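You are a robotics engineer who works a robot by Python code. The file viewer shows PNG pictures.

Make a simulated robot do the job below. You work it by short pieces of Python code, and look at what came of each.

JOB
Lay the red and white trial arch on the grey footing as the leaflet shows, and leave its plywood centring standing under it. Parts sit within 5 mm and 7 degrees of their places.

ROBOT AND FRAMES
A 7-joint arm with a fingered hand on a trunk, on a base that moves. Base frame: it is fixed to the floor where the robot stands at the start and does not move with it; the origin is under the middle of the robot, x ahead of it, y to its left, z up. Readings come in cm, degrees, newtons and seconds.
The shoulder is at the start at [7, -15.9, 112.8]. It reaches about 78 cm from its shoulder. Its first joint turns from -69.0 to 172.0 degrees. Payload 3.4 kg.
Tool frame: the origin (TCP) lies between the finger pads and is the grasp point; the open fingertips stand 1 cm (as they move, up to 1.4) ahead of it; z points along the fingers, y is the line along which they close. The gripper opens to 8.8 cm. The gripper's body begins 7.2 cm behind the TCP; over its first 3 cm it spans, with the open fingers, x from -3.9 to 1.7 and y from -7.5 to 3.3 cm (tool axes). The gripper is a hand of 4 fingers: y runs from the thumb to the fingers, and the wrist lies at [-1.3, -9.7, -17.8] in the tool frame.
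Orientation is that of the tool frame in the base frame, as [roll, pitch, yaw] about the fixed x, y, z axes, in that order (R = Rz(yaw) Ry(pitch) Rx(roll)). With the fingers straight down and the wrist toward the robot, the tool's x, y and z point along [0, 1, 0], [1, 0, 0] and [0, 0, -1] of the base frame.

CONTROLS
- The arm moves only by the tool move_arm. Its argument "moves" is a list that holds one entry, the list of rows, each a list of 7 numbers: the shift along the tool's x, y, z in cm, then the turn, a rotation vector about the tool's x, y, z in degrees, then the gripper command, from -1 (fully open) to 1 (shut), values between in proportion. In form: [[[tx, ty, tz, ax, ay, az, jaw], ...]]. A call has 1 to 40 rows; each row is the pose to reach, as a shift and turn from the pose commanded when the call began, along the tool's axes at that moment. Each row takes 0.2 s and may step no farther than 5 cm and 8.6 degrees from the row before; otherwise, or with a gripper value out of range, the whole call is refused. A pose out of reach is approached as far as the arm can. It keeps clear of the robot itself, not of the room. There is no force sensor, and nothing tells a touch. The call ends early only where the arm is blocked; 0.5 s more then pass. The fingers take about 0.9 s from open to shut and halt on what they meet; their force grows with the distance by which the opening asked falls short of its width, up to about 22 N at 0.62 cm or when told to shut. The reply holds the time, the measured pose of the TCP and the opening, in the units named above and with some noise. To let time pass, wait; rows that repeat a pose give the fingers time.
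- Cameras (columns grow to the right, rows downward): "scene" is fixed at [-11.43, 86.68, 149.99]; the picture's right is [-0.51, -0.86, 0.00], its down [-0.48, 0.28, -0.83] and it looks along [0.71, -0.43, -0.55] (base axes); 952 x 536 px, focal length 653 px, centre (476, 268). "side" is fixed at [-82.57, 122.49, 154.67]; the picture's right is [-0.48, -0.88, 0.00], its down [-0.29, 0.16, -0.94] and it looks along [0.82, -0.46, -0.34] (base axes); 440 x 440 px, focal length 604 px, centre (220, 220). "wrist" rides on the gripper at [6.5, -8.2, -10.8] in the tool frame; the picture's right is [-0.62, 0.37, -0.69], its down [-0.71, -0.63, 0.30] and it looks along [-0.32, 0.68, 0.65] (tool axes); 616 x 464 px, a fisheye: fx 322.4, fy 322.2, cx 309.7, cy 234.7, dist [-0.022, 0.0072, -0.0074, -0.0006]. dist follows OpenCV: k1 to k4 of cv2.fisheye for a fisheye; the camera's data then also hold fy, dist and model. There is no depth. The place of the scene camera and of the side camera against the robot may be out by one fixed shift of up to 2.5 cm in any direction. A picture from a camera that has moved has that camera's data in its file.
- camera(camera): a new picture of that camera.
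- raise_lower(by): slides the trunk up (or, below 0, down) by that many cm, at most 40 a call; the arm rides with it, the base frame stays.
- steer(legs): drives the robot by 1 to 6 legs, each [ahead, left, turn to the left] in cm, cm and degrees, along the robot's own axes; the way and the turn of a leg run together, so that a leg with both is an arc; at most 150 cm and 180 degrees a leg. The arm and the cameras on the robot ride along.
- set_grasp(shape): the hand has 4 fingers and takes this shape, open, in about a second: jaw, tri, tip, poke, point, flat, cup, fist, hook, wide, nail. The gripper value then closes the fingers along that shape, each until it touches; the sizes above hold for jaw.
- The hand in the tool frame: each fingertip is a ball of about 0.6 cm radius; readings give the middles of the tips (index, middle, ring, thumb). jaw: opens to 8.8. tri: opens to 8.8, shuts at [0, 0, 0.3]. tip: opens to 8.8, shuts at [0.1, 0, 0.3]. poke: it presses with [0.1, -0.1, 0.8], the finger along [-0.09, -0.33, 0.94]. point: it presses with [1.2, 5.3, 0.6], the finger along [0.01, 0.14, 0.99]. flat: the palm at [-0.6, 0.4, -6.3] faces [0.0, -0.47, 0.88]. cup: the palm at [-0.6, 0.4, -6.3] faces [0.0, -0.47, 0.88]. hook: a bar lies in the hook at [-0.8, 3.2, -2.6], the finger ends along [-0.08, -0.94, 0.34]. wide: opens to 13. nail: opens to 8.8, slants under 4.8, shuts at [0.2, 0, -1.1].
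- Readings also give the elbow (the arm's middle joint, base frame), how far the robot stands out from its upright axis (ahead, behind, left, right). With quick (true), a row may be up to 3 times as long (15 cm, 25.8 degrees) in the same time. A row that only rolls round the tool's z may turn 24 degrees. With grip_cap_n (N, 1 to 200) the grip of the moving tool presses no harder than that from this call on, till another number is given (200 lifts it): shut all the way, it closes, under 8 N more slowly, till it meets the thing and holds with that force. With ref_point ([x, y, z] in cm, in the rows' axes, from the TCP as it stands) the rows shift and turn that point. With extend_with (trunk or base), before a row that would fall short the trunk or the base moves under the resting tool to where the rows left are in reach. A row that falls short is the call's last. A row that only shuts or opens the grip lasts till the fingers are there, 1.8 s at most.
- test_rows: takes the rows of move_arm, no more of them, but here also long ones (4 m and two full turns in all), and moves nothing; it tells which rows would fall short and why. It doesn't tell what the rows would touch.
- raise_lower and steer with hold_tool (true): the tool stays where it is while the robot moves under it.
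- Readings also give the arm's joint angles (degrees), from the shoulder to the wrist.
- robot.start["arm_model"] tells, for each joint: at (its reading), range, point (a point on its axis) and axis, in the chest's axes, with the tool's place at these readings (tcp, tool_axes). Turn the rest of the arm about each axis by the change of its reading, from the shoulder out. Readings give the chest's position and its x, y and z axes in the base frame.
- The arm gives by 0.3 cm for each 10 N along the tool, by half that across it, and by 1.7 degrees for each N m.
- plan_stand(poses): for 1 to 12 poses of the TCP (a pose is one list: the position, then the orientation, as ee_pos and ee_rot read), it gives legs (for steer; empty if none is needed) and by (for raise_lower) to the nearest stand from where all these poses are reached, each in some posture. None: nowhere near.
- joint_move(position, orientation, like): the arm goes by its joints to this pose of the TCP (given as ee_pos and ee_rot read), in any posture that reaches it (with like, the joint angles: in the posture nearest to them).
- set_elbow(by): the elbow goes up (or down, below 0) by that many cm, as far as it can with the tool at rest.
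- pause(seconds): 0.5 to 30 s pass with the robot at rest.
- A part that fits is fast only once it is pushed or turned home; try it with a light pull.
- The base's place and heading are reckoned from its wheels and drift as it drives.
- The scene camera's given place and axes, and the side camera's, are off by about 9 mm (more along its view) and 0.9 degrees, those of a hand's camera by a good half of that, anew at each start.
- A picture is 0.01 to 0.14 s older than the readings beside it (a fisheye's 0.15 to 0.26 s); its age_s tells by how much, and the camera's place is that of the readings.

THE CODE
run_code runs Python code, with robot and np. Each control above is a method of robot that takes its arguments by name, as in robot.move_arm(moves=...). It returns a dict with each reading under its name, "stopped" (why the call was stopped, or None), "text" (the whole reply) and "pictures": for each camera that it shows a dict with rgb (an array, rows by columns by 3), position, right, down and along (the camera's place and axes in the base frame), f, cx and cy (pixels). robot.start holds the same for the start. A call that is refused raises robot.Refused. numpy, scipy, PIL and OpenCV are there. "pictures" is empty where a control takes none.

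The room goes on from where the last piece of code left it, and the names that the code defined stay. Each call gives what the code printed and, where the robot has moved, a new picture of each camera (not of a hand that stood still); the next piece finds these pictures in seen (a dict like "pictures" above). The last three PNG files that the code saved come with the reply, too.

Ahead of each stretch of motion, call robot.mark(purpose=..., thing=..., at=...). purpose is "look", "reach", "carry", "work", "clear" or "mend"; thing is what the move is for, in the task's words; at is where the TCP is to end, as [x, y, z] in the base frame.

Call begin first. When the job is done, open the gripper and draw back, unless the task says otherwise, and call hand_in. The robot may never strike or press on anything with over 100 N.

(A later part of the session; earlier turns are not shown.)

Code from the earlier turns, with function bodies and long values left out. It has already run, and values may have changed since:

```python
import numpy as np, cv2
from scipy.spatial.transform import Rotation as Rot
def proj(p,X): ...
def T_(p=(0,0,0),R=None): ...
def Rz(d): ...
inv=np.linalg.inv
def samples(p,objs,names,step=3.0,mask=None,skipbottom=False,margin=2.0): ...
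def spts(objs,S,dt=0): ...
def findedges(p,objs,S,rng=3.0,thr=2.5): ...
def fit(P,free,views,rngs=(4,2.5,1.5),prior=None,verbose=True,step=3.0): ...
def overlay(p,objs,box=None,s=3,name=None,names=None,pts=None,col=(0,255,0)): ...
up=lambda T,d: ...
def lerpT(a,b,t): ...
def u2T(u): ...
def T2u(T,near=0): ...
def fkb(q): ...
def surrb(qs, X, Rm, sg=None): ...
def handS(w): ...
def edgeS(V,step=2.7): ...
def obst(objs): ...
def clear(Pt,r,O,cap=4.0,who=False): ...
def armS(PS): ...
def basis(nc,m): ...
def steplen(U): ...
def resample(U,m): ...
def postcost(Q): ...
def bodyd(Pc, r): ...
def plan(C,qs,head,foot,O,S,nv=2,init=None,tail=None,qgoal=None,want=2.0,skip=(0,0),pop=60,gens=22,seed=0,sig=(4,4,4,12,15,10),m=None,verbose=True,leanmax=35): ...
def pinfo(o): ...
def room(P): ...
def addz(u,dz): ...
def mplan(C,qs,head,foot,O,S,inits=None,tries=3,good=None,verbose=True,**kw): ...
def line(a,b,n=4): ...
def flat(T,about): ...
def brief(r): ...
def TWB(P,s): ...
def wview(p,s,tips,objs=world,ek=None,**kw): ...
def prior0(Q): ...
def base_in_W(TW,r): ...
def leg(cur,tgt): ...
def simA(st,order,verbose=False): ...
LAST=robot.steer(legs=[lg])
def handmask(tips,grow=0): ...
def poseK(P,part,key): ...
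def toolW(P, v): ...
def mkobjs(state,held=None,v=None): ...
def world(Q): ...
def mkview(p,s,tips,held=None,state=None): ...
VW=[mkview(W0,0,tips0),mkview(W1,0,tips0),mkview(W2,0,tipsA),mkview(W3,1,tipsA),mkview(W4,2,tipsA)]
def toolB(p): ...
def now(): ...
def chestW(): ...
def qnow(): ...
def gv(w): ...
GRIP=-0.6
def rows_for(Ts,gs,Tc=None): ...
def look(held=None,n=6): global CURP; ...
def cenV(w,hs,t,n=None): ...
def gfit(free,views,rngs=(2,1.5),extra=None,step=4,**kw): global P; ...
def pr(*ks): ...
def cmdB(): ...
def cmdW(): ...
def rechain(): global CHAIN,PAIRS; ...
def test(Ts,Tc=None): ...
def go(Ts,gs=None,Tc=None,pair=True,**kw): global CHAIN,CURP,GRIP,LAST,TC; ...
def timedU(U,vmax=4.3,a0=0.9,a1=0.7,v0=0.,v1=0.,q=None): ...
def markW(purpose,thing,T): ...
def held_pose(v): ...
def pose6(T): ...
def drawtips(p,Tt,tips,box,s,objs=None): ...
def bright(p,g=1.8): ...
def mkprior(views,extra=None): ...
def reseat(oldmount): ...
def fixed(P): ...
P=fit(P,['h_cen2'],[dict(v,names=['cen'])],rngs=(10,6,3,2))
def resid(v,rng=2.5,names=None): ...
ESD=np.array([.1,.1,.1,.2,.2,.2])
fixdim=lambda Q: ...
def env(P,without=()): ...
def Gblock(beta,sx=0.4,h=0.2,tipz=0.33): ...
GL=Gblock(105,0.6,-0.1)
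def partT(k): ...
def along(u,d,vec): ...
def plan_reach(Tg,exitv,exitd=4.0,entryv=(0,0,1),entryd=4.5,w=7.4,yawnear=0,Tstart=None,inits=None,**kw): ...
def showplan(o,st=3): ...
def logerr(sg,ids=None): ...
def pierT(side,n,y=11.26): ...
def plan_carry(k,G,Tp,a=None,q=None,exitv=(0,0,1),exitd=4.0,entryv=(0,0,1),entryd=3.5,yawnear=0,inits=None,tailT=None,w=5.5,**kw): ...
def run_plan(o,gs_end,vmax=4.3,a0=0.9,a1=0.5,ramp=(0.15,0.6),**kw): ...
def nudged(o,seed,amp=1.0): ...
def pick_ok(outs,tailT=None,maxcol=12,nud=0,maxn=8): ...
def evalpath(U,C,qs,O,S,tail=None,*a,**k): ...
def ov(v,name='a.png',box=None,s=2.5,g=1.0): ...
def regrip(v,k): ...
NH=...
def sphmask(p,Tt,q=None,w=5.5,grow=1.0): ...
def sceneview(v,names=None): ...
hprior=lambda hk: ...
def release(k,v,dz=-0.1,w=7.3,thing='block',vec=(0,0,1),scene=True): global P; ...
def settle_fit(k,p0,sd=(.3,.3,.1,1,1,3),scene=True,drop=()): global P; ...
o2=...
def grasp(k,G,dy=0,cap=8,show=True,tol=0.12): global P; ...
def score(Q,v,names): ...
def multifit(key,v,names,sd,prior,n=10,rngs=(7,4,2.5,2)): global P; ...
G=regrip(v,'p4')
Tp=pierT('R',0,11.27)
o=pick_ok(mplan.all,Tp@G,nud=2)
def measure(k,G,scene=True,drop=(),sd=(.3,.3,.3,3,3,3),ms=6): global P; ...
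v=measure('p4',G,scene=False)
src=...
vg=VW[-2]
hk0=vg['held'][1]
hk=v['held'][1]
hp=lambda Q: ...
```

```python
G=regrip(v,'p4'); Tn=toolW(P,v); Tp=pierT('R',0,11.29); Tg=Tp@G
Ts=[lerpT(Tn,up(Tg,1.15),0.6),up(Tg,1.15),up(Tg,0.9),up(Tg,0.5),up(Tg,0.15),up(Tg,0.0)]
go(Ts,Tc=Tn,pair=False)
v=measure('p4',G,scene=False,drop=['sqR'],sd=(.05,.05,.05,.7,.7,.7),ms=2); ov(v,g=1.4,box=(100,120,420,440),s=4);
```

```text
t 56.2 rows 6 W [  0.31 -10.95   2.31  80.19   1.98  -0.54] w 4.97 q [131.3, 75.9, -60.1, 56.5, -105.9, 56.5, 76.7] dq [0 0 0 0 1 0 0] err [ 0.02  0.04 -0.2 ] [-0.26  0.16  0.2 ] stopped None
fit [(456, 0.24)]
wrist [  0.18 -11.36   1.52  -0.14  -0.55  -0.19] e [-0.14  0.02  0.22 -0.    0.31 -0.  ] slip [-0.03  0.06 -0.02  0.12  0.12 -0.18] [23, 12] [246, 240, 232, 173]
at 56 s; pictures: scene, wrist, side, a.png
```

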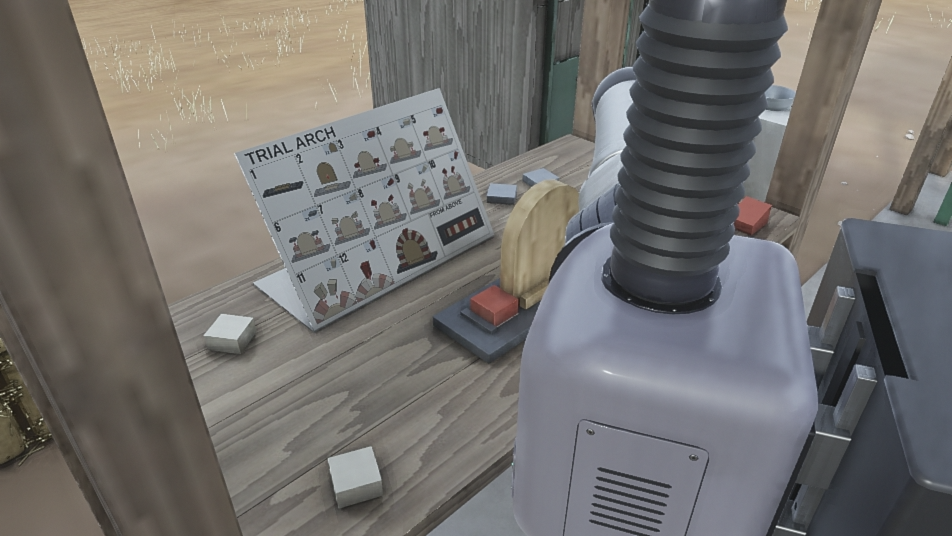

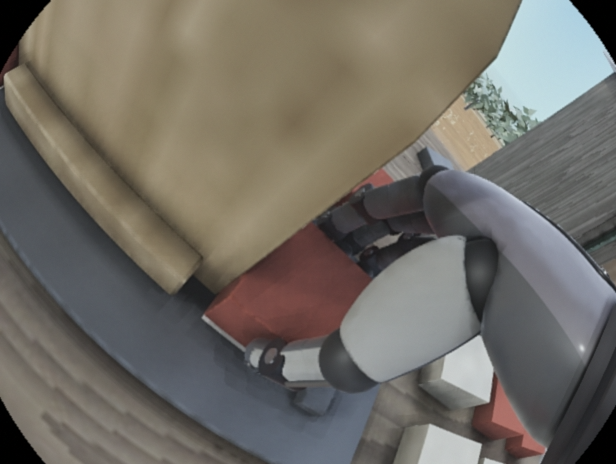

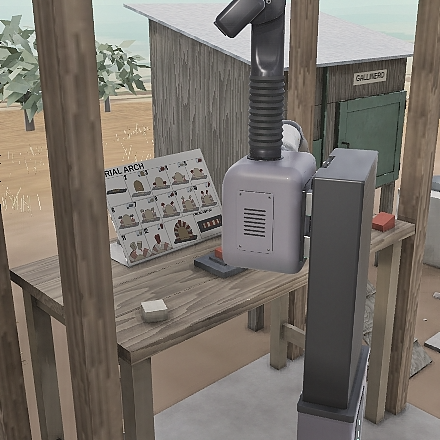

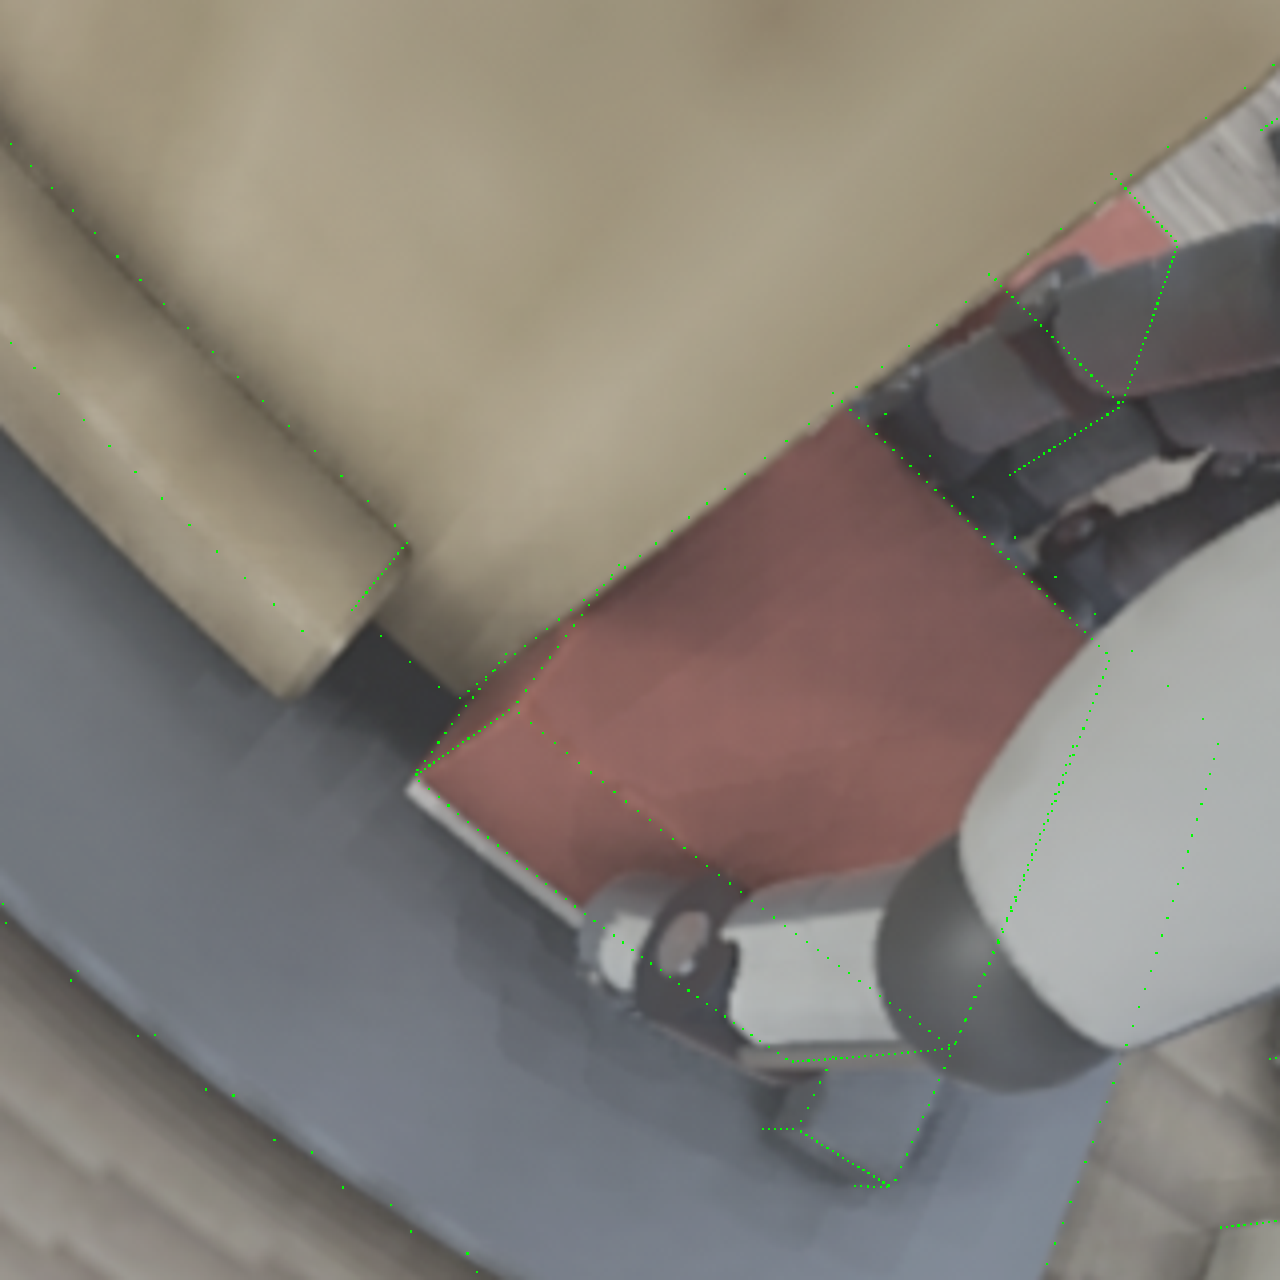

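```python
p0=release('p4',v,dz=0.12,vec=(-1,0,0),thing='red pier block'); p0[2]=1.5; p0[0]-=0.1; p0[3:5]=0
v=settle_fit('p4',p0,scene=False,drop=['sqR'],sd=(.2,.2,.03,.3,.3,2)); ov(v,g=1.4,box=(100,120,420,440),s=4)
Tg=partT('q1')@GL
plan_reach(Tg,(0,-0.25,1),exitd=4.5,w=7.4,skip=(2,4.5),tries=4,good=None,verbose=False,inits=[[[11,-8,16,88,4,14],[12,16,14,92,0,26],[0,40,10,100,-10,15]],[[0,-12,24,85,0,15],[2,14,25,92,0,22],[-4,40,12,100,-15,15]]],gens=28)
for x in mplan.all: pinfo(x)
o=pick_ok(mplan.all,nud=2)
if o: showplan(o,3)
```

```text
t 57.6 rows 2 W [  0.18 -10.94   2.34  80.18   1.98  -0.56] w 7.32 q [131.3, 76.0, -60.2, 56.5, -105.8, 56.5, 76.5] dq [0 0 0 0 0 0 0] err [ 0.06 -0.13 -0.22] [ 0.23  0.21 -0.09] stopped None
fit [(513, 0.25)]
placed p4 [ -0.01 -11.27   1.47  -0.02  -0.21  -0.47] sd [0.02 0.02 0.02 0.21 0.21 0.36] e [-0.16 -0.04  0.22 -0.02  0.06 -0.07]
tool [  0.3  -10.85   2.11  80.28   2.    -0.55]
cost 131 L 100 {'col': 0.0, 'arm': 0.0, 'body': 0.0, 'err': 0.0, 'lim': 3.0, 'end': 1.2, 'jv': 14.1, 'bend': 9.5, 'lean': 0.0} margin 16 arm 5.0 body 14.9 qend [104   7  34 116  77  75 -25]
cost 133 L 101 {'col': 0.0, 'arm': 0.0, 'body': 0.0, 'err': 0.0, 'lim': 3.0, 'end': 1.1, 'jv': 14.2, 'bend': 10.4, 'lean': 0.0} margin 16 arm 5.0 body 14.3 qend [104   7  35 116  76  76 -25]
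cost 135 L 100 {'col': 0.1, 'arm': 0.0, 'body': 0.0, 'err': 0.0, 'lim': 3.1, 'end': 1.3, 'jv': 13.9, 'bend': 12.4, 'lean': 0.0} margin 16 arm 5.0 body 14.9 qend [105   5  33 116  78  73 -25]
cost 135 L 101 {'col': 0.0, 'arm': 0.0, 'body': 0.0, 'err': 0.0, 'lim': 3.3, 'end': 1.2, 'jv': 14.1, 'bend': 12.2, 'lean': 0.0} margin 15 arm 5.0 body 13.6 qend [104   7  34 116  77  75 -25]
cost 131 L 100 {'col': 0.0, 'arm': 0.0, 'body': 0.0, 'err': 0.0, 'lim': 3.0, 'end': 1.2, 'jv': 14.1, 'bend': 9.5, 'lean': 0.0} margin 16 arm 5.0 body 14.9 qend [104   7  34 116  77  75 -25]
[  0.2 -10.9   2.3  80.4   2.   -0.7] 0.5 [ 131   75  -60   56 -105   56   76]
[  1.7 -11.7   8.2  81.1   2.5   0.8] 2.4 [133  68 -70  58 -99  63  79]
[  5.7 -11.1  12.9  82.8   3.6   4.5] 2.2 [135  63 -72  57 -97  64  81]
[ 9.4 -8.3 16.3 84.6  4.4  9.4] 2.2 [138  55 -72  65 -93  61  78]
[11.3 -2.7 16.8 86.1  4.3 14.6] 2.3 [143  46 -68  81 -85  54  64]
[12.   3.2 15.9 87.2  3.7 19.2] 2.5 [147  41 -62  96 -71  49  47]
[12.1  9.3 14.4 88.3  2.6 23. ] 2.3 [147  38 -54 108 -53  49  28]
[11.6 15.3 12.5 89.8  0.5 25.8] 4.0 [142  35 -43 118 -32  54  12]
[10.4 21.1 10.4 91.6 -2.6 27.3] 4.0 [135  31 -30 124 -12  62   1]
[ 8.7 26.4  8.  93.8 -6.7 27.3] 4.0 [126  27 -15 127   7  70  -6]
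[  6.2  31.4   5.9  96.1 -11.   25.7] 4.0 [119  21  -1 127  26  75 -10]
[  3.1  36.    4.5  98.4 -15.   22.1] 3.6 [115  16  10 125  43  77 -15]
[ -0.7  39.9   4.1 100.6 -18.3  16.5] 3.6 [114  13  19 124  57  78 -19]
[ -4.7  43.    4.4 102.5 -20.8   9.5] 1.5 [114  12  28 124  69  78 -24]
[ -8.8  45.9   4.5 104.4 -23.2   2.4] 1.2 [113  11  35 122  78  78 -27]
[-10.2  46.9  -0.4 105.  -24.   -0. ] 0.2 [104   7  34 116  77  75 -25]
[-10.2  46.9  -0.4 105.  -24.   -0. ] 0.2 [104   7  34 116  77  75 -25]
at 58 s; pictures: scene, wrist, side, a.png
```

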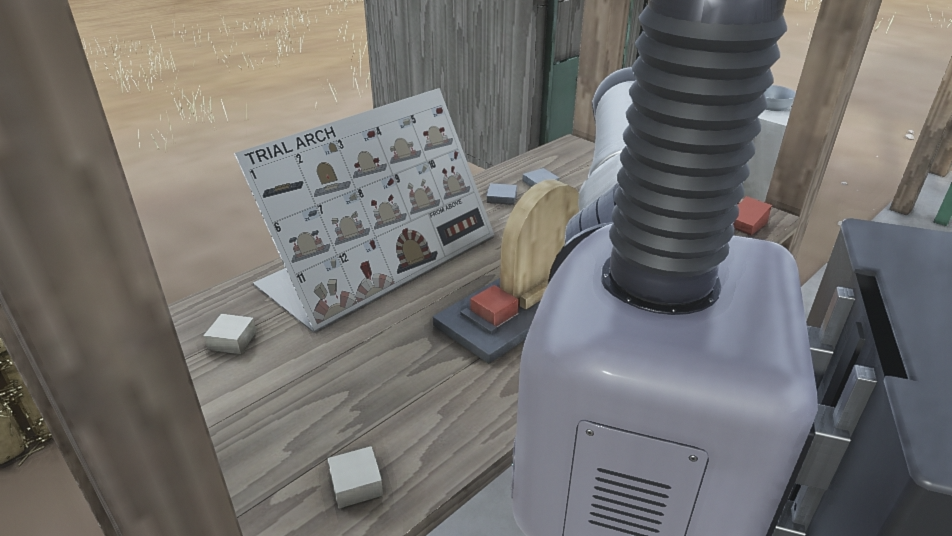

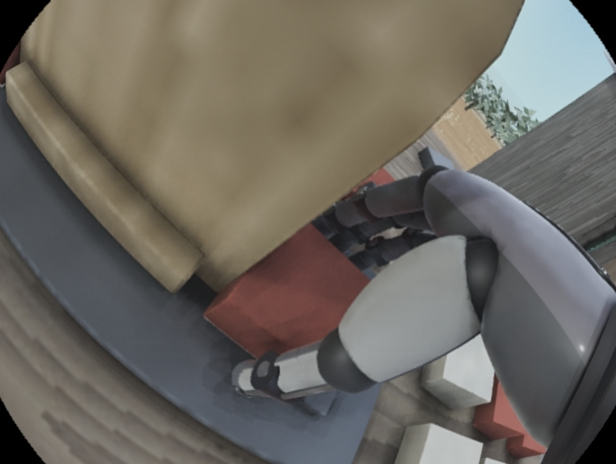

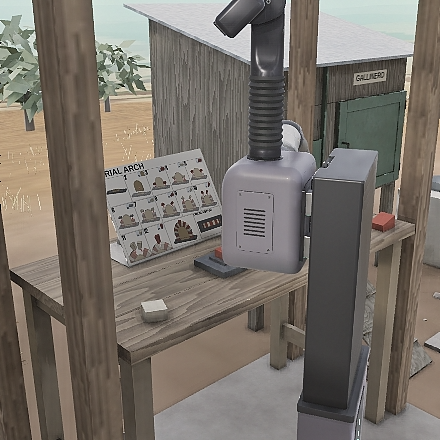

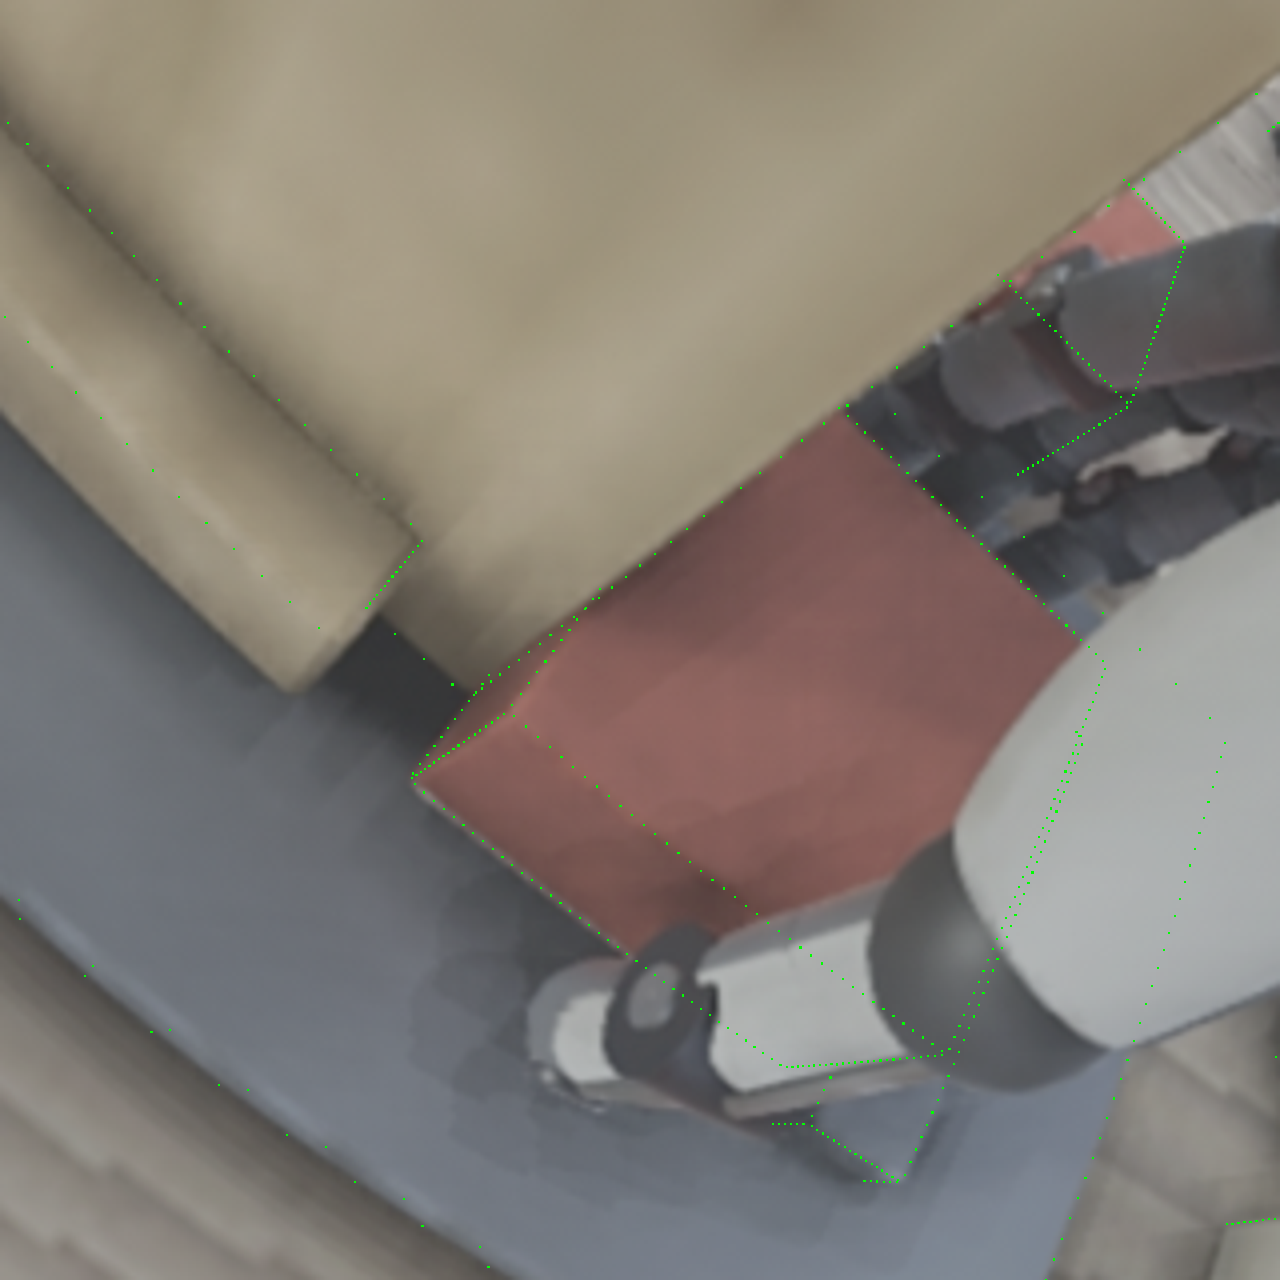

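```python
P['p4@'][2]=1.5; P['p4@'][3:5]=0
def shifted(o,d):
    o=dict(o); U=o['curve'].copy(); U[:,:3]+=np.clip(np.linspace(0,1.6,len(U)),0,1)[:,None]*np.array(d); o['curve']=U; return o
def grasp(k,G,dy=0,cap=8,show=True,tol=0.22):
    global P
    v=look(); ek=v['ek']
    sc=multifit(ek,v,v['names'],ESD*1.5,lambda Q:Q[ek]*0.5/np.array([.25,.25,.25,.25,.25,.25]),n=6,rngs=(9,5,3,2))
    Tpart=partT(k)@T_(R=Rz(dy)); Tn=toolW(P,v); Tw=Tpart@G@T_((0,0.12,0)); d=Tw[:3,3]-Tn[:3,3]
    print('e',P[ek],sc,'tool in part',T2u(inv(Tpart)@Tn),'trim',d)
    if show: ov(v,'b.png',box=(150,80,490,440),s=2.5,g=1.5)
    if np.linalg.norm(d)>0.8: raise RuntimeError('large offset, look first')
    if np.linalg.norm(d)>tol:
        Tg=T_(d)@Tn; go([Tg,Tg],[GRIP,1.0],Tc=Tn,grip_cap_n=cap,pair=False)
    else: Tg=Tn; go([Tn],[1.0],Tc=Tn,grip_cap_n=cap,pair=False)
    G0=inv(Tpart)@Tg; NH[0]+=1; hk='h%d'%NH[0]; P[hk]=np.zeros(6); v=look((k,hk,G0))
    sc=multifit(hk,v,[k],[.12,.1,.1,.5,.5,1.3],lambda Q:Q[hk]*0.5/np.array([.25,.15,.12,1.0,0.6,2.0]),n=8)
    G1=regrip(v,k); print('held: tool in part',T2u(G1),sc,'tips',LAST['fingertips'])
    if show: ov(v,'a.png',box=(150,80,490,440),s=2.5,g=1.5)
    return G1
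markW('reach','white pier block',Tg); run_plan(shifted(o,(0.1,-0.3,0.22)),gv(7.7))
G=grasp('q1',GL)
Tp=pierT('L',1,11.27)
plan_carry('q1',G,T_((0,0.35,0.9))@Tp,entryv=(0,0.35,1),entryd=3,tailT=Tp,tries=3,good=None,verbose=False,inits=[[[-2,38,7,105,-15,10],[3,22,10,105,0,10]]])
o=pick_ok(mplan.all,Tp@G,nud=1); showplan(o,3)
```

```text
t 64.3 rows 28 W [-10.1   46.64  -0.2  104.91 -23.59   0.12] w 7.59 q [104.8, 8.1, 34.2, 117.2, 75.9, 75.6, -24.9] dq [ 0 -1 -1  0  0 -1  0] err [ 0.03 -0.05 -0.03] [-0.21  0.09 -0.32] stopped None
e [-0.14 -0.05 -0.01 -0.13 -0.03 -0.01] [127, 126, 126, 126, 94, 89] tool in part [  0.11   0.56   0.19 104.94   0.26   0.03] trim [ 0.05  0.09 -0.12]
t 66.5 rows 1 W [-10.13  46.61  -0.22 104.97 -23.58   0.08] w 5.05 q [104.8, 8.1, 34.2, 117.2, 75.9, 75.6, -24.9] dq [0 0 0 0 0 0 0] err [-0.14  0.05 -0.05] [-0.07 -0.03 -0.1 ] stopped None
held: tool in part [  0.15   0.41   0.17 104.01   1.18  -0.15] [53, 53, 53, 53, 53, 53, 41, 16] tips [[0.58, 3.23, 0.23], [-0.91, 3.21, 0.23], [-2.26, 3.14, 0.04], [-0.02, -3.13, 0.33]]
cost 82 L 51 {'col': 0.7, 'arm': 0.0, 'body': 0.0, 'err': 0.0, 'lim': 6.1, 'end': 3.9, 'jv': 6.9, 'bend': 6.9, 'lean': 0.0} margin 13 arm 6.0 body 14.2 qend [144  41 -45 125 -17  37 -17]
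[-10.1  46.6  -0.2 105.  -23.9   0. ] 0.1 [104   8  34 117  76  75 -25]
[ -8.8  45.1   3.2 105.  -22.8   1.6] 1.9 [111  11  33 122  76  76 -27]
[ -5.9  41.6   3.1 105.1 -20.2   5.5] 3.1 [113  14  26 125  68  75 -26]
[ -2.9  38.1   2.6 105.1 -17.5   9.2] 2.5 [114  17  19 126  58  74 -25]
[ -0.2  34.3   2.4 104.9 -14.5  12.3] 2.1 [115  20  10 126  47  72 -23]
[  2.   30.1   2.5 104.3 -10.8  13.9] 2.2 [117  25   1 127  34  69 -21]
[  3.2  25.7   3.3 103.1  -6.6  13.1] 2.9 [123  30 -10 129  19  63 -20]
[  3.3  21.3   4.6 102.5  -2.9  10.4] 2.3 [132  34 -23 129   5  55 -19]
[  2.2  17.3   6.3 102.8  -0.6   6. ] 1.3 [141  35 -35 130  -5  45 -18]
[  0.5  13.7   7.9 103.8   0.9   0.9] 2.1 [148  34 -45 130 -14  36 -16]
[  0.1  12.    5.6 104.    1.2  -0.2] 0.4 [145  39 -46 126 -17  36 -17]
at 66 s; pictures: scene, wrist, side, b.png, a.png
```

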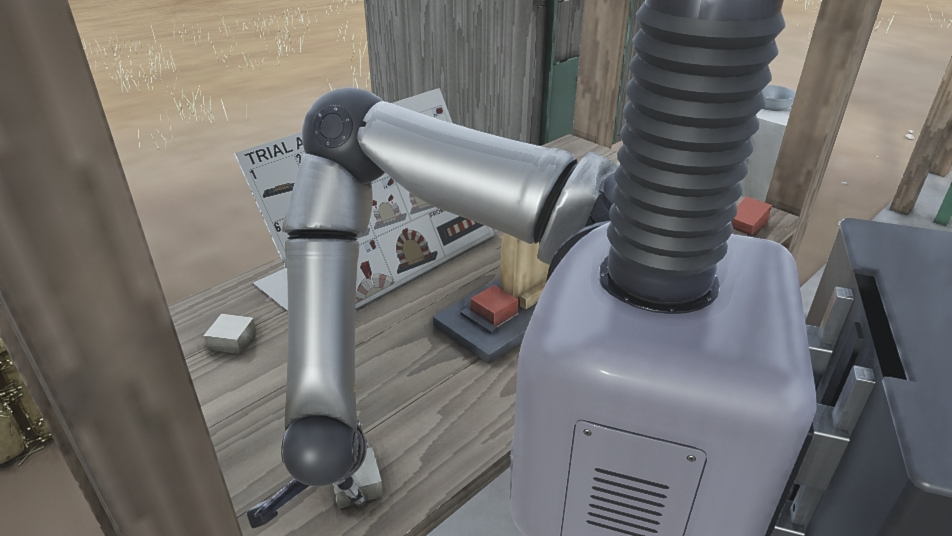

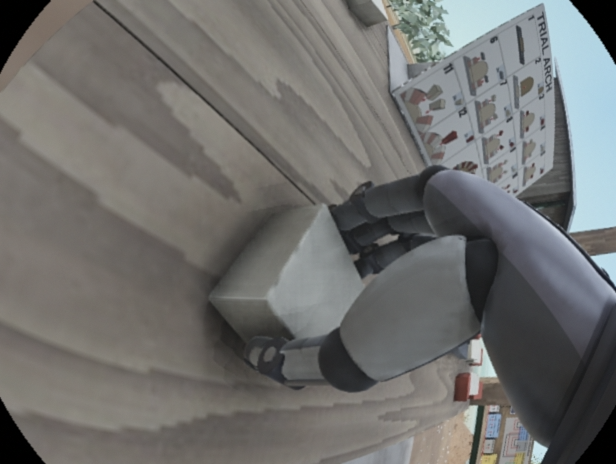

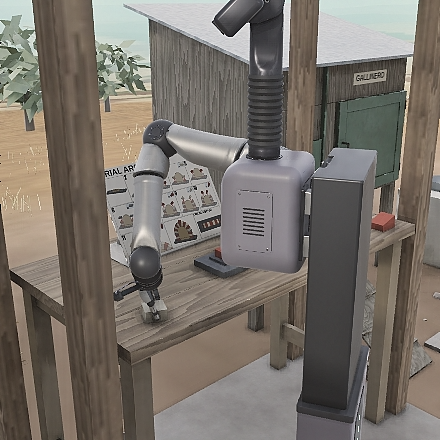

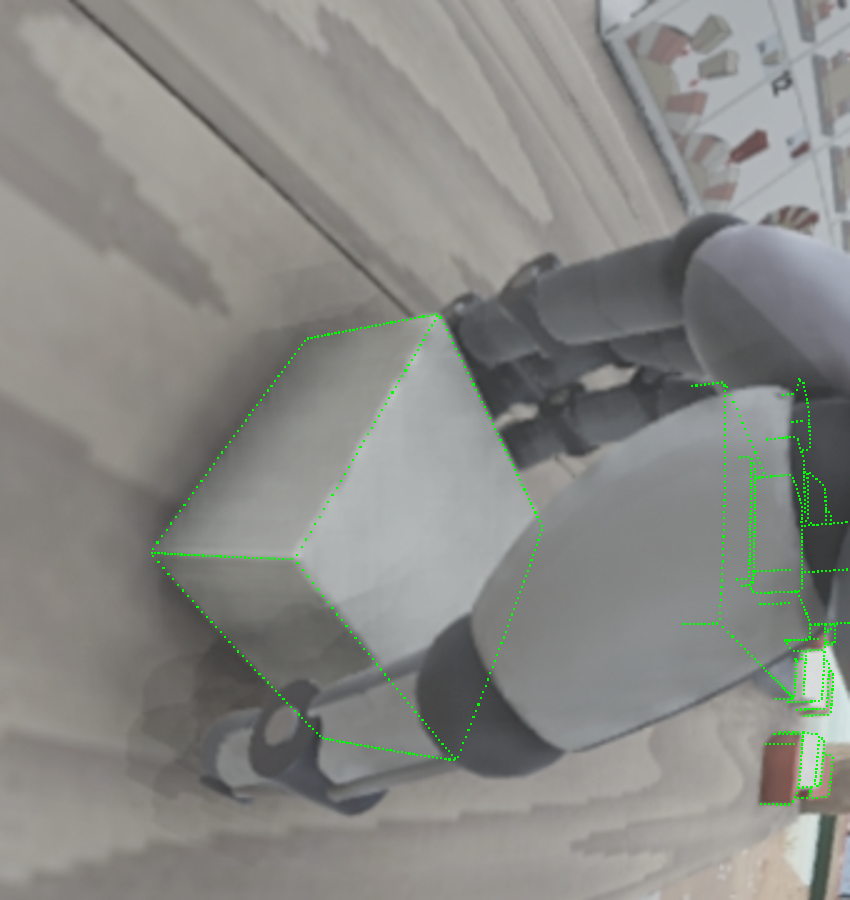

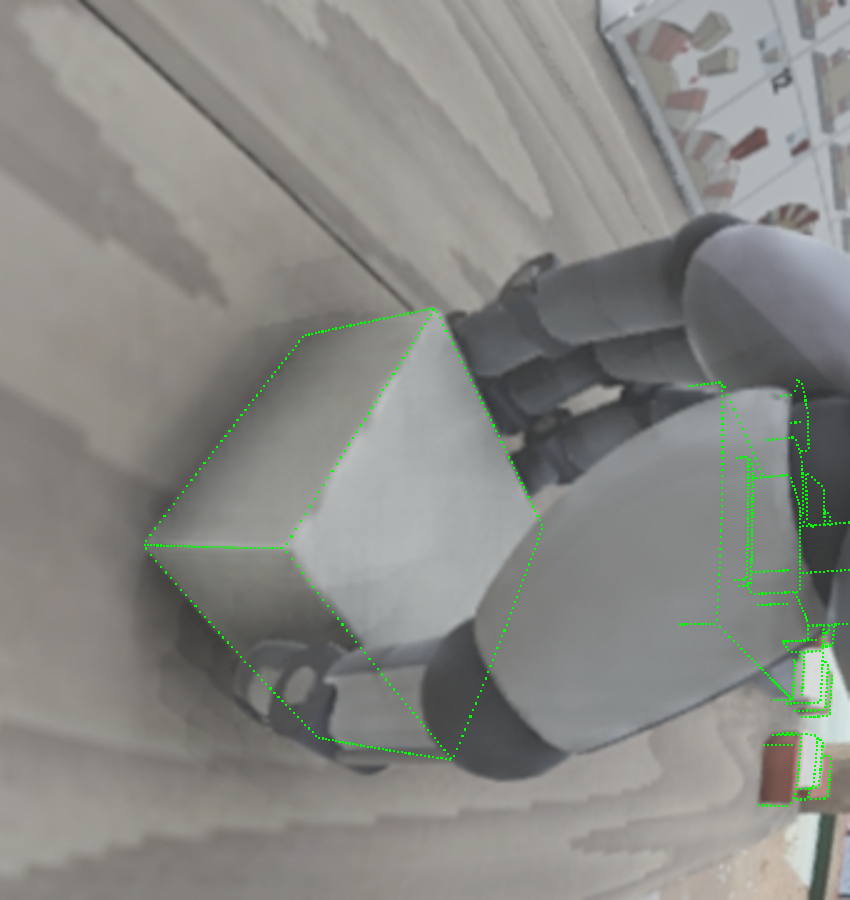

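```python
markW('carry','white pier block',Tp@G); run_plan(o,None)
v=measure('q1',G,scene=True,drop=['sqL','sqR'],sd=(.12,.12,.12,1.5,1.2,1.5)); ov(v,g=1.3,box=(30,100,480,464),s=3)
overlay(v['vs']['cam'](P),v['objs'](P),(450,245,540,335),10,'b.png',names=['q1','p3','cen','kL']);
```

```text
t 70.5 rows 18 W [  0.05  12.04   5.56 104.01   0.97  -0.25] w 5.04 q [146.0, 38.5, -46.3, 127.5, -16.6, 36.8, -17.4] dq [ 0 -1  0  0  0  0  0] err [ 0.01 -0.1   0.01] [0.14 0.01 0.18] stopped None
fit [(571, 0.24)]
wrist [-0.09 11.64  5.43  2.23 -1.14 -0.01] e [ 0.02 -0.02  0.05  0.01  0.12 -0.02] slip [ 0.06 -0.04 -0.03 -2.31  1.14 -0.19] [88, 88, 88, 88, 61, 61] [284, 284, 283, 275]
fit [(610, 0.24), (31, 0.35)]
both  [-0.07 11.62  5.39  2.31 -1.17  0.08] sd [0.02 0.02 0.03 0.22 0.22 0.13]
at 71 s; pictures: scene, wrist, side, a.png, b.png
```

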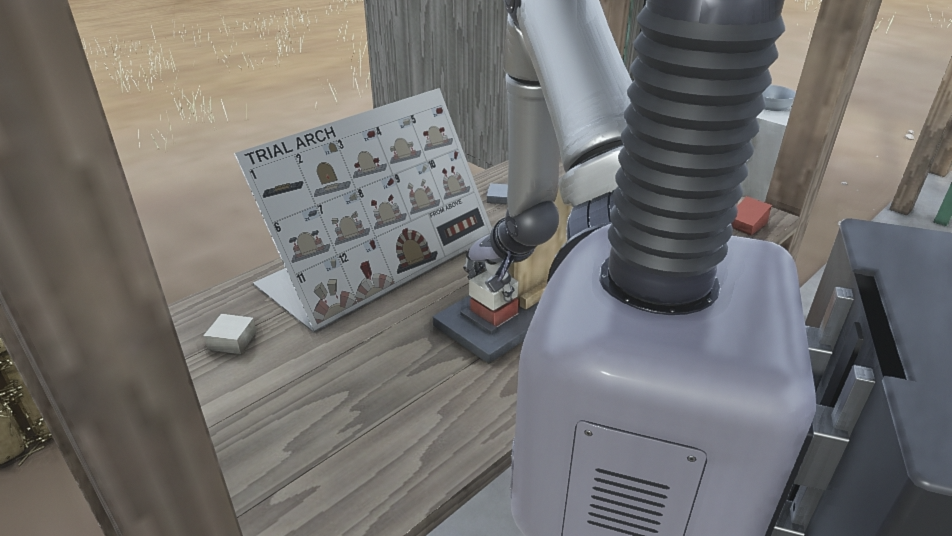

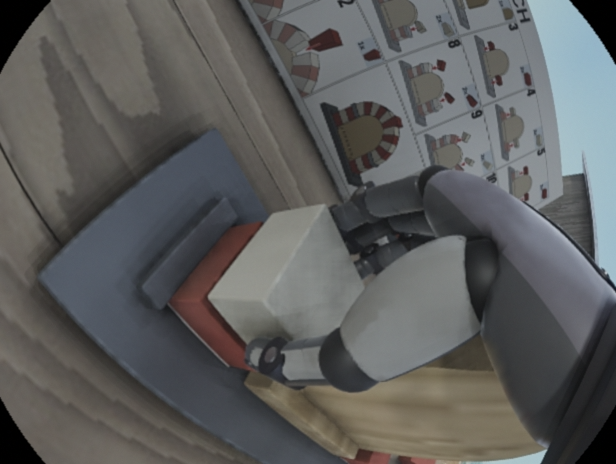

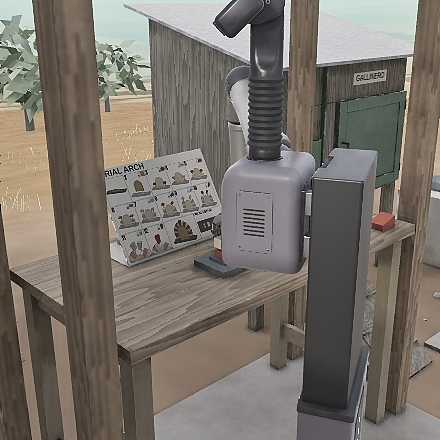

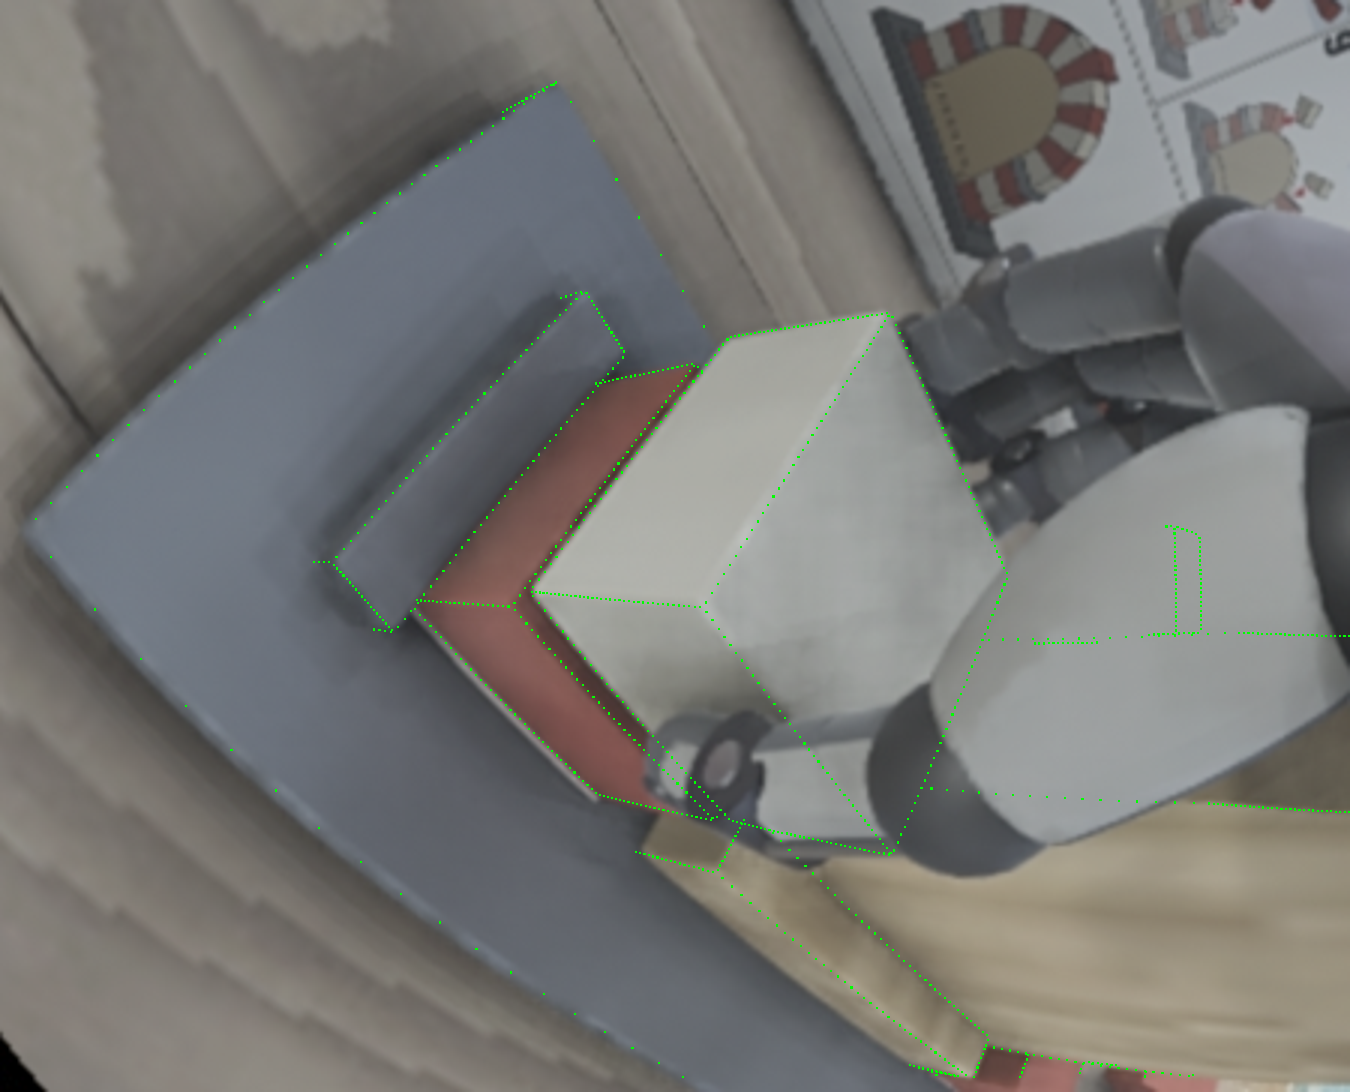

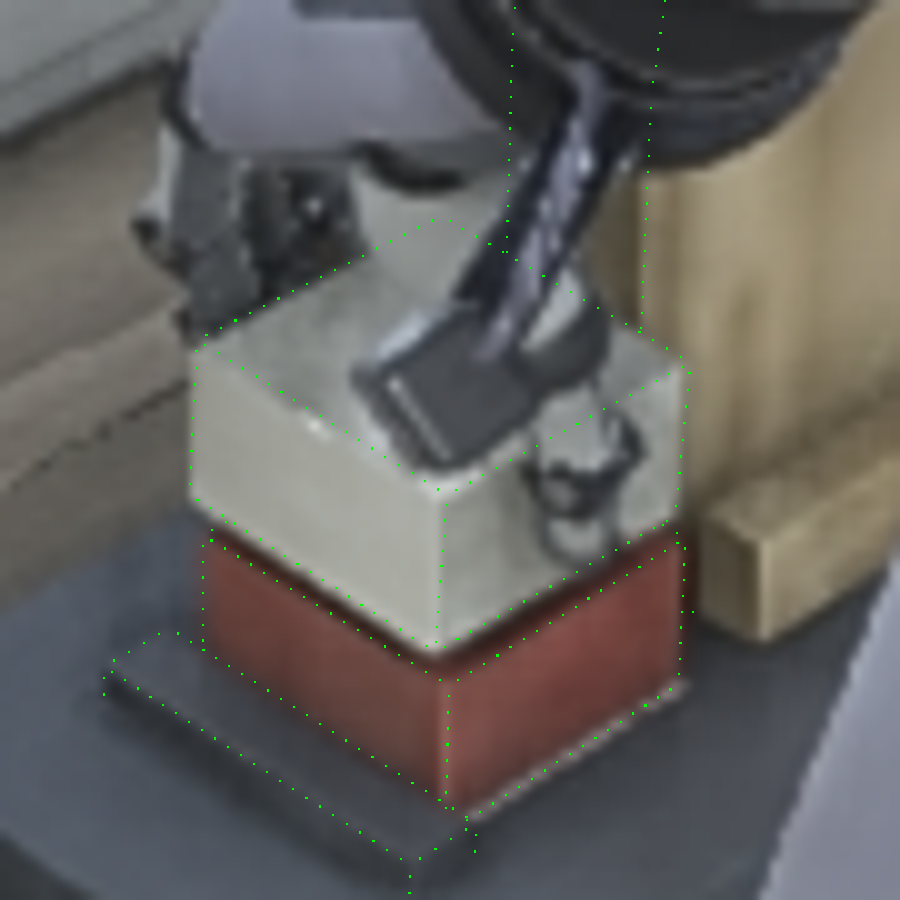

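```python
def setdown(k,v,Tp,hs=(0.55,0.3,0.1,0.0),vec=(0,0,1),first=0.6):
    G=regrip(v,k); Tn=toolW(P,v); Tg=Tp@G; vec=np.array(vec,float)
    Ts=[lerpT(Tn,T_(vec*hs[0])@Tg,first)]+[T_(vec*h)@Tg for h in hs]
    go(Ts,Tc=Tn,pair=False); return G
def errof(v,Tp):
    T=held_pose(v); return T[:3,3]-Tp[:3,3],Rot.from_matrix(T[:3,:3]@Tp[:3,:3].T).as_rotvec(degrees=True)
Tp=pierT('L',1,11.28); G=setdown('q1',v,up(Tp,0.02))
v=measure('q1',G,scene=False,drop=['sqL','sqR'],sd=(.06,.06,.06,1.5,1,1),ms=3); d,a=errof(v,Tp); print(d,a); ov(v,'b.png',g=1.3,box=(100,120,420,440),s=3)
if np.abs(d[:2]).max()<0.13 and d[2]<0.2 and np.abs(a).max()<2:
    p0=release('q1',v,dz=0,thing='white pier block'); p0[2]=4.5; p0[3:5]=0
    v=settle_fit('q1',p0,drop=['sqL','sqR'],sd=(.2,.2,.05,.3,.3,2)); ov(v,g=1.3,box=(100,120,420,440),s=3)
```

```text
t 71.8 rows 5 W [  0.28  11.58   4.86 106.17   0.99  -1.18] w 5.04 q [142.1, 38.0, -44.1, 126.2, -13.8, 37.3, -18.7] dq [0 0 0 0 0 0 0] err [-0.15  0.08 -0.15] [-0.25  0.18 -0.05] stopped None
fit [(537, 0.27)]
wrist [ 0.07 11.22  4.5  -1.51 -0.86  0.22] e [-0.22 -0.02  0.04 -0.1   0.08  0.  ] slip [-0.03  0.02  0.01  1.61  0.61 -0.19] [74, 59, 58] [265, 263, 262, 77]
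[ 0.07 -0.06  0.  ] [-1.51 -0.86  0.22]
t 72.9 rows 1 W [  0.09  11.67   4.59 106.15   0.86  -1.23] w 7.13 q [142.0, 38.1, -44.0, 126.1, -13.8, 37.2, -18.7] dq [0 0 0 0 0 0 0] err [ 0.07 -0.13  0.07] [0.09 0.12 0.02] stopped None
fit [(605, 0.28), (19, 0.12)]
placed q1 [-0.   11.24  4.53  0.6  -0.24  0.08] sd [0.02 0.01 0.02 0.16 0.18 0.14] e [-0.04 -0.01  0.14  0.04  0.08 -0.06]
tool [  0.2   11.63   4.5  106.23   0.91  -1.18]
at 73 s; pictures: scene, wrist, side, b.png, a.png
```

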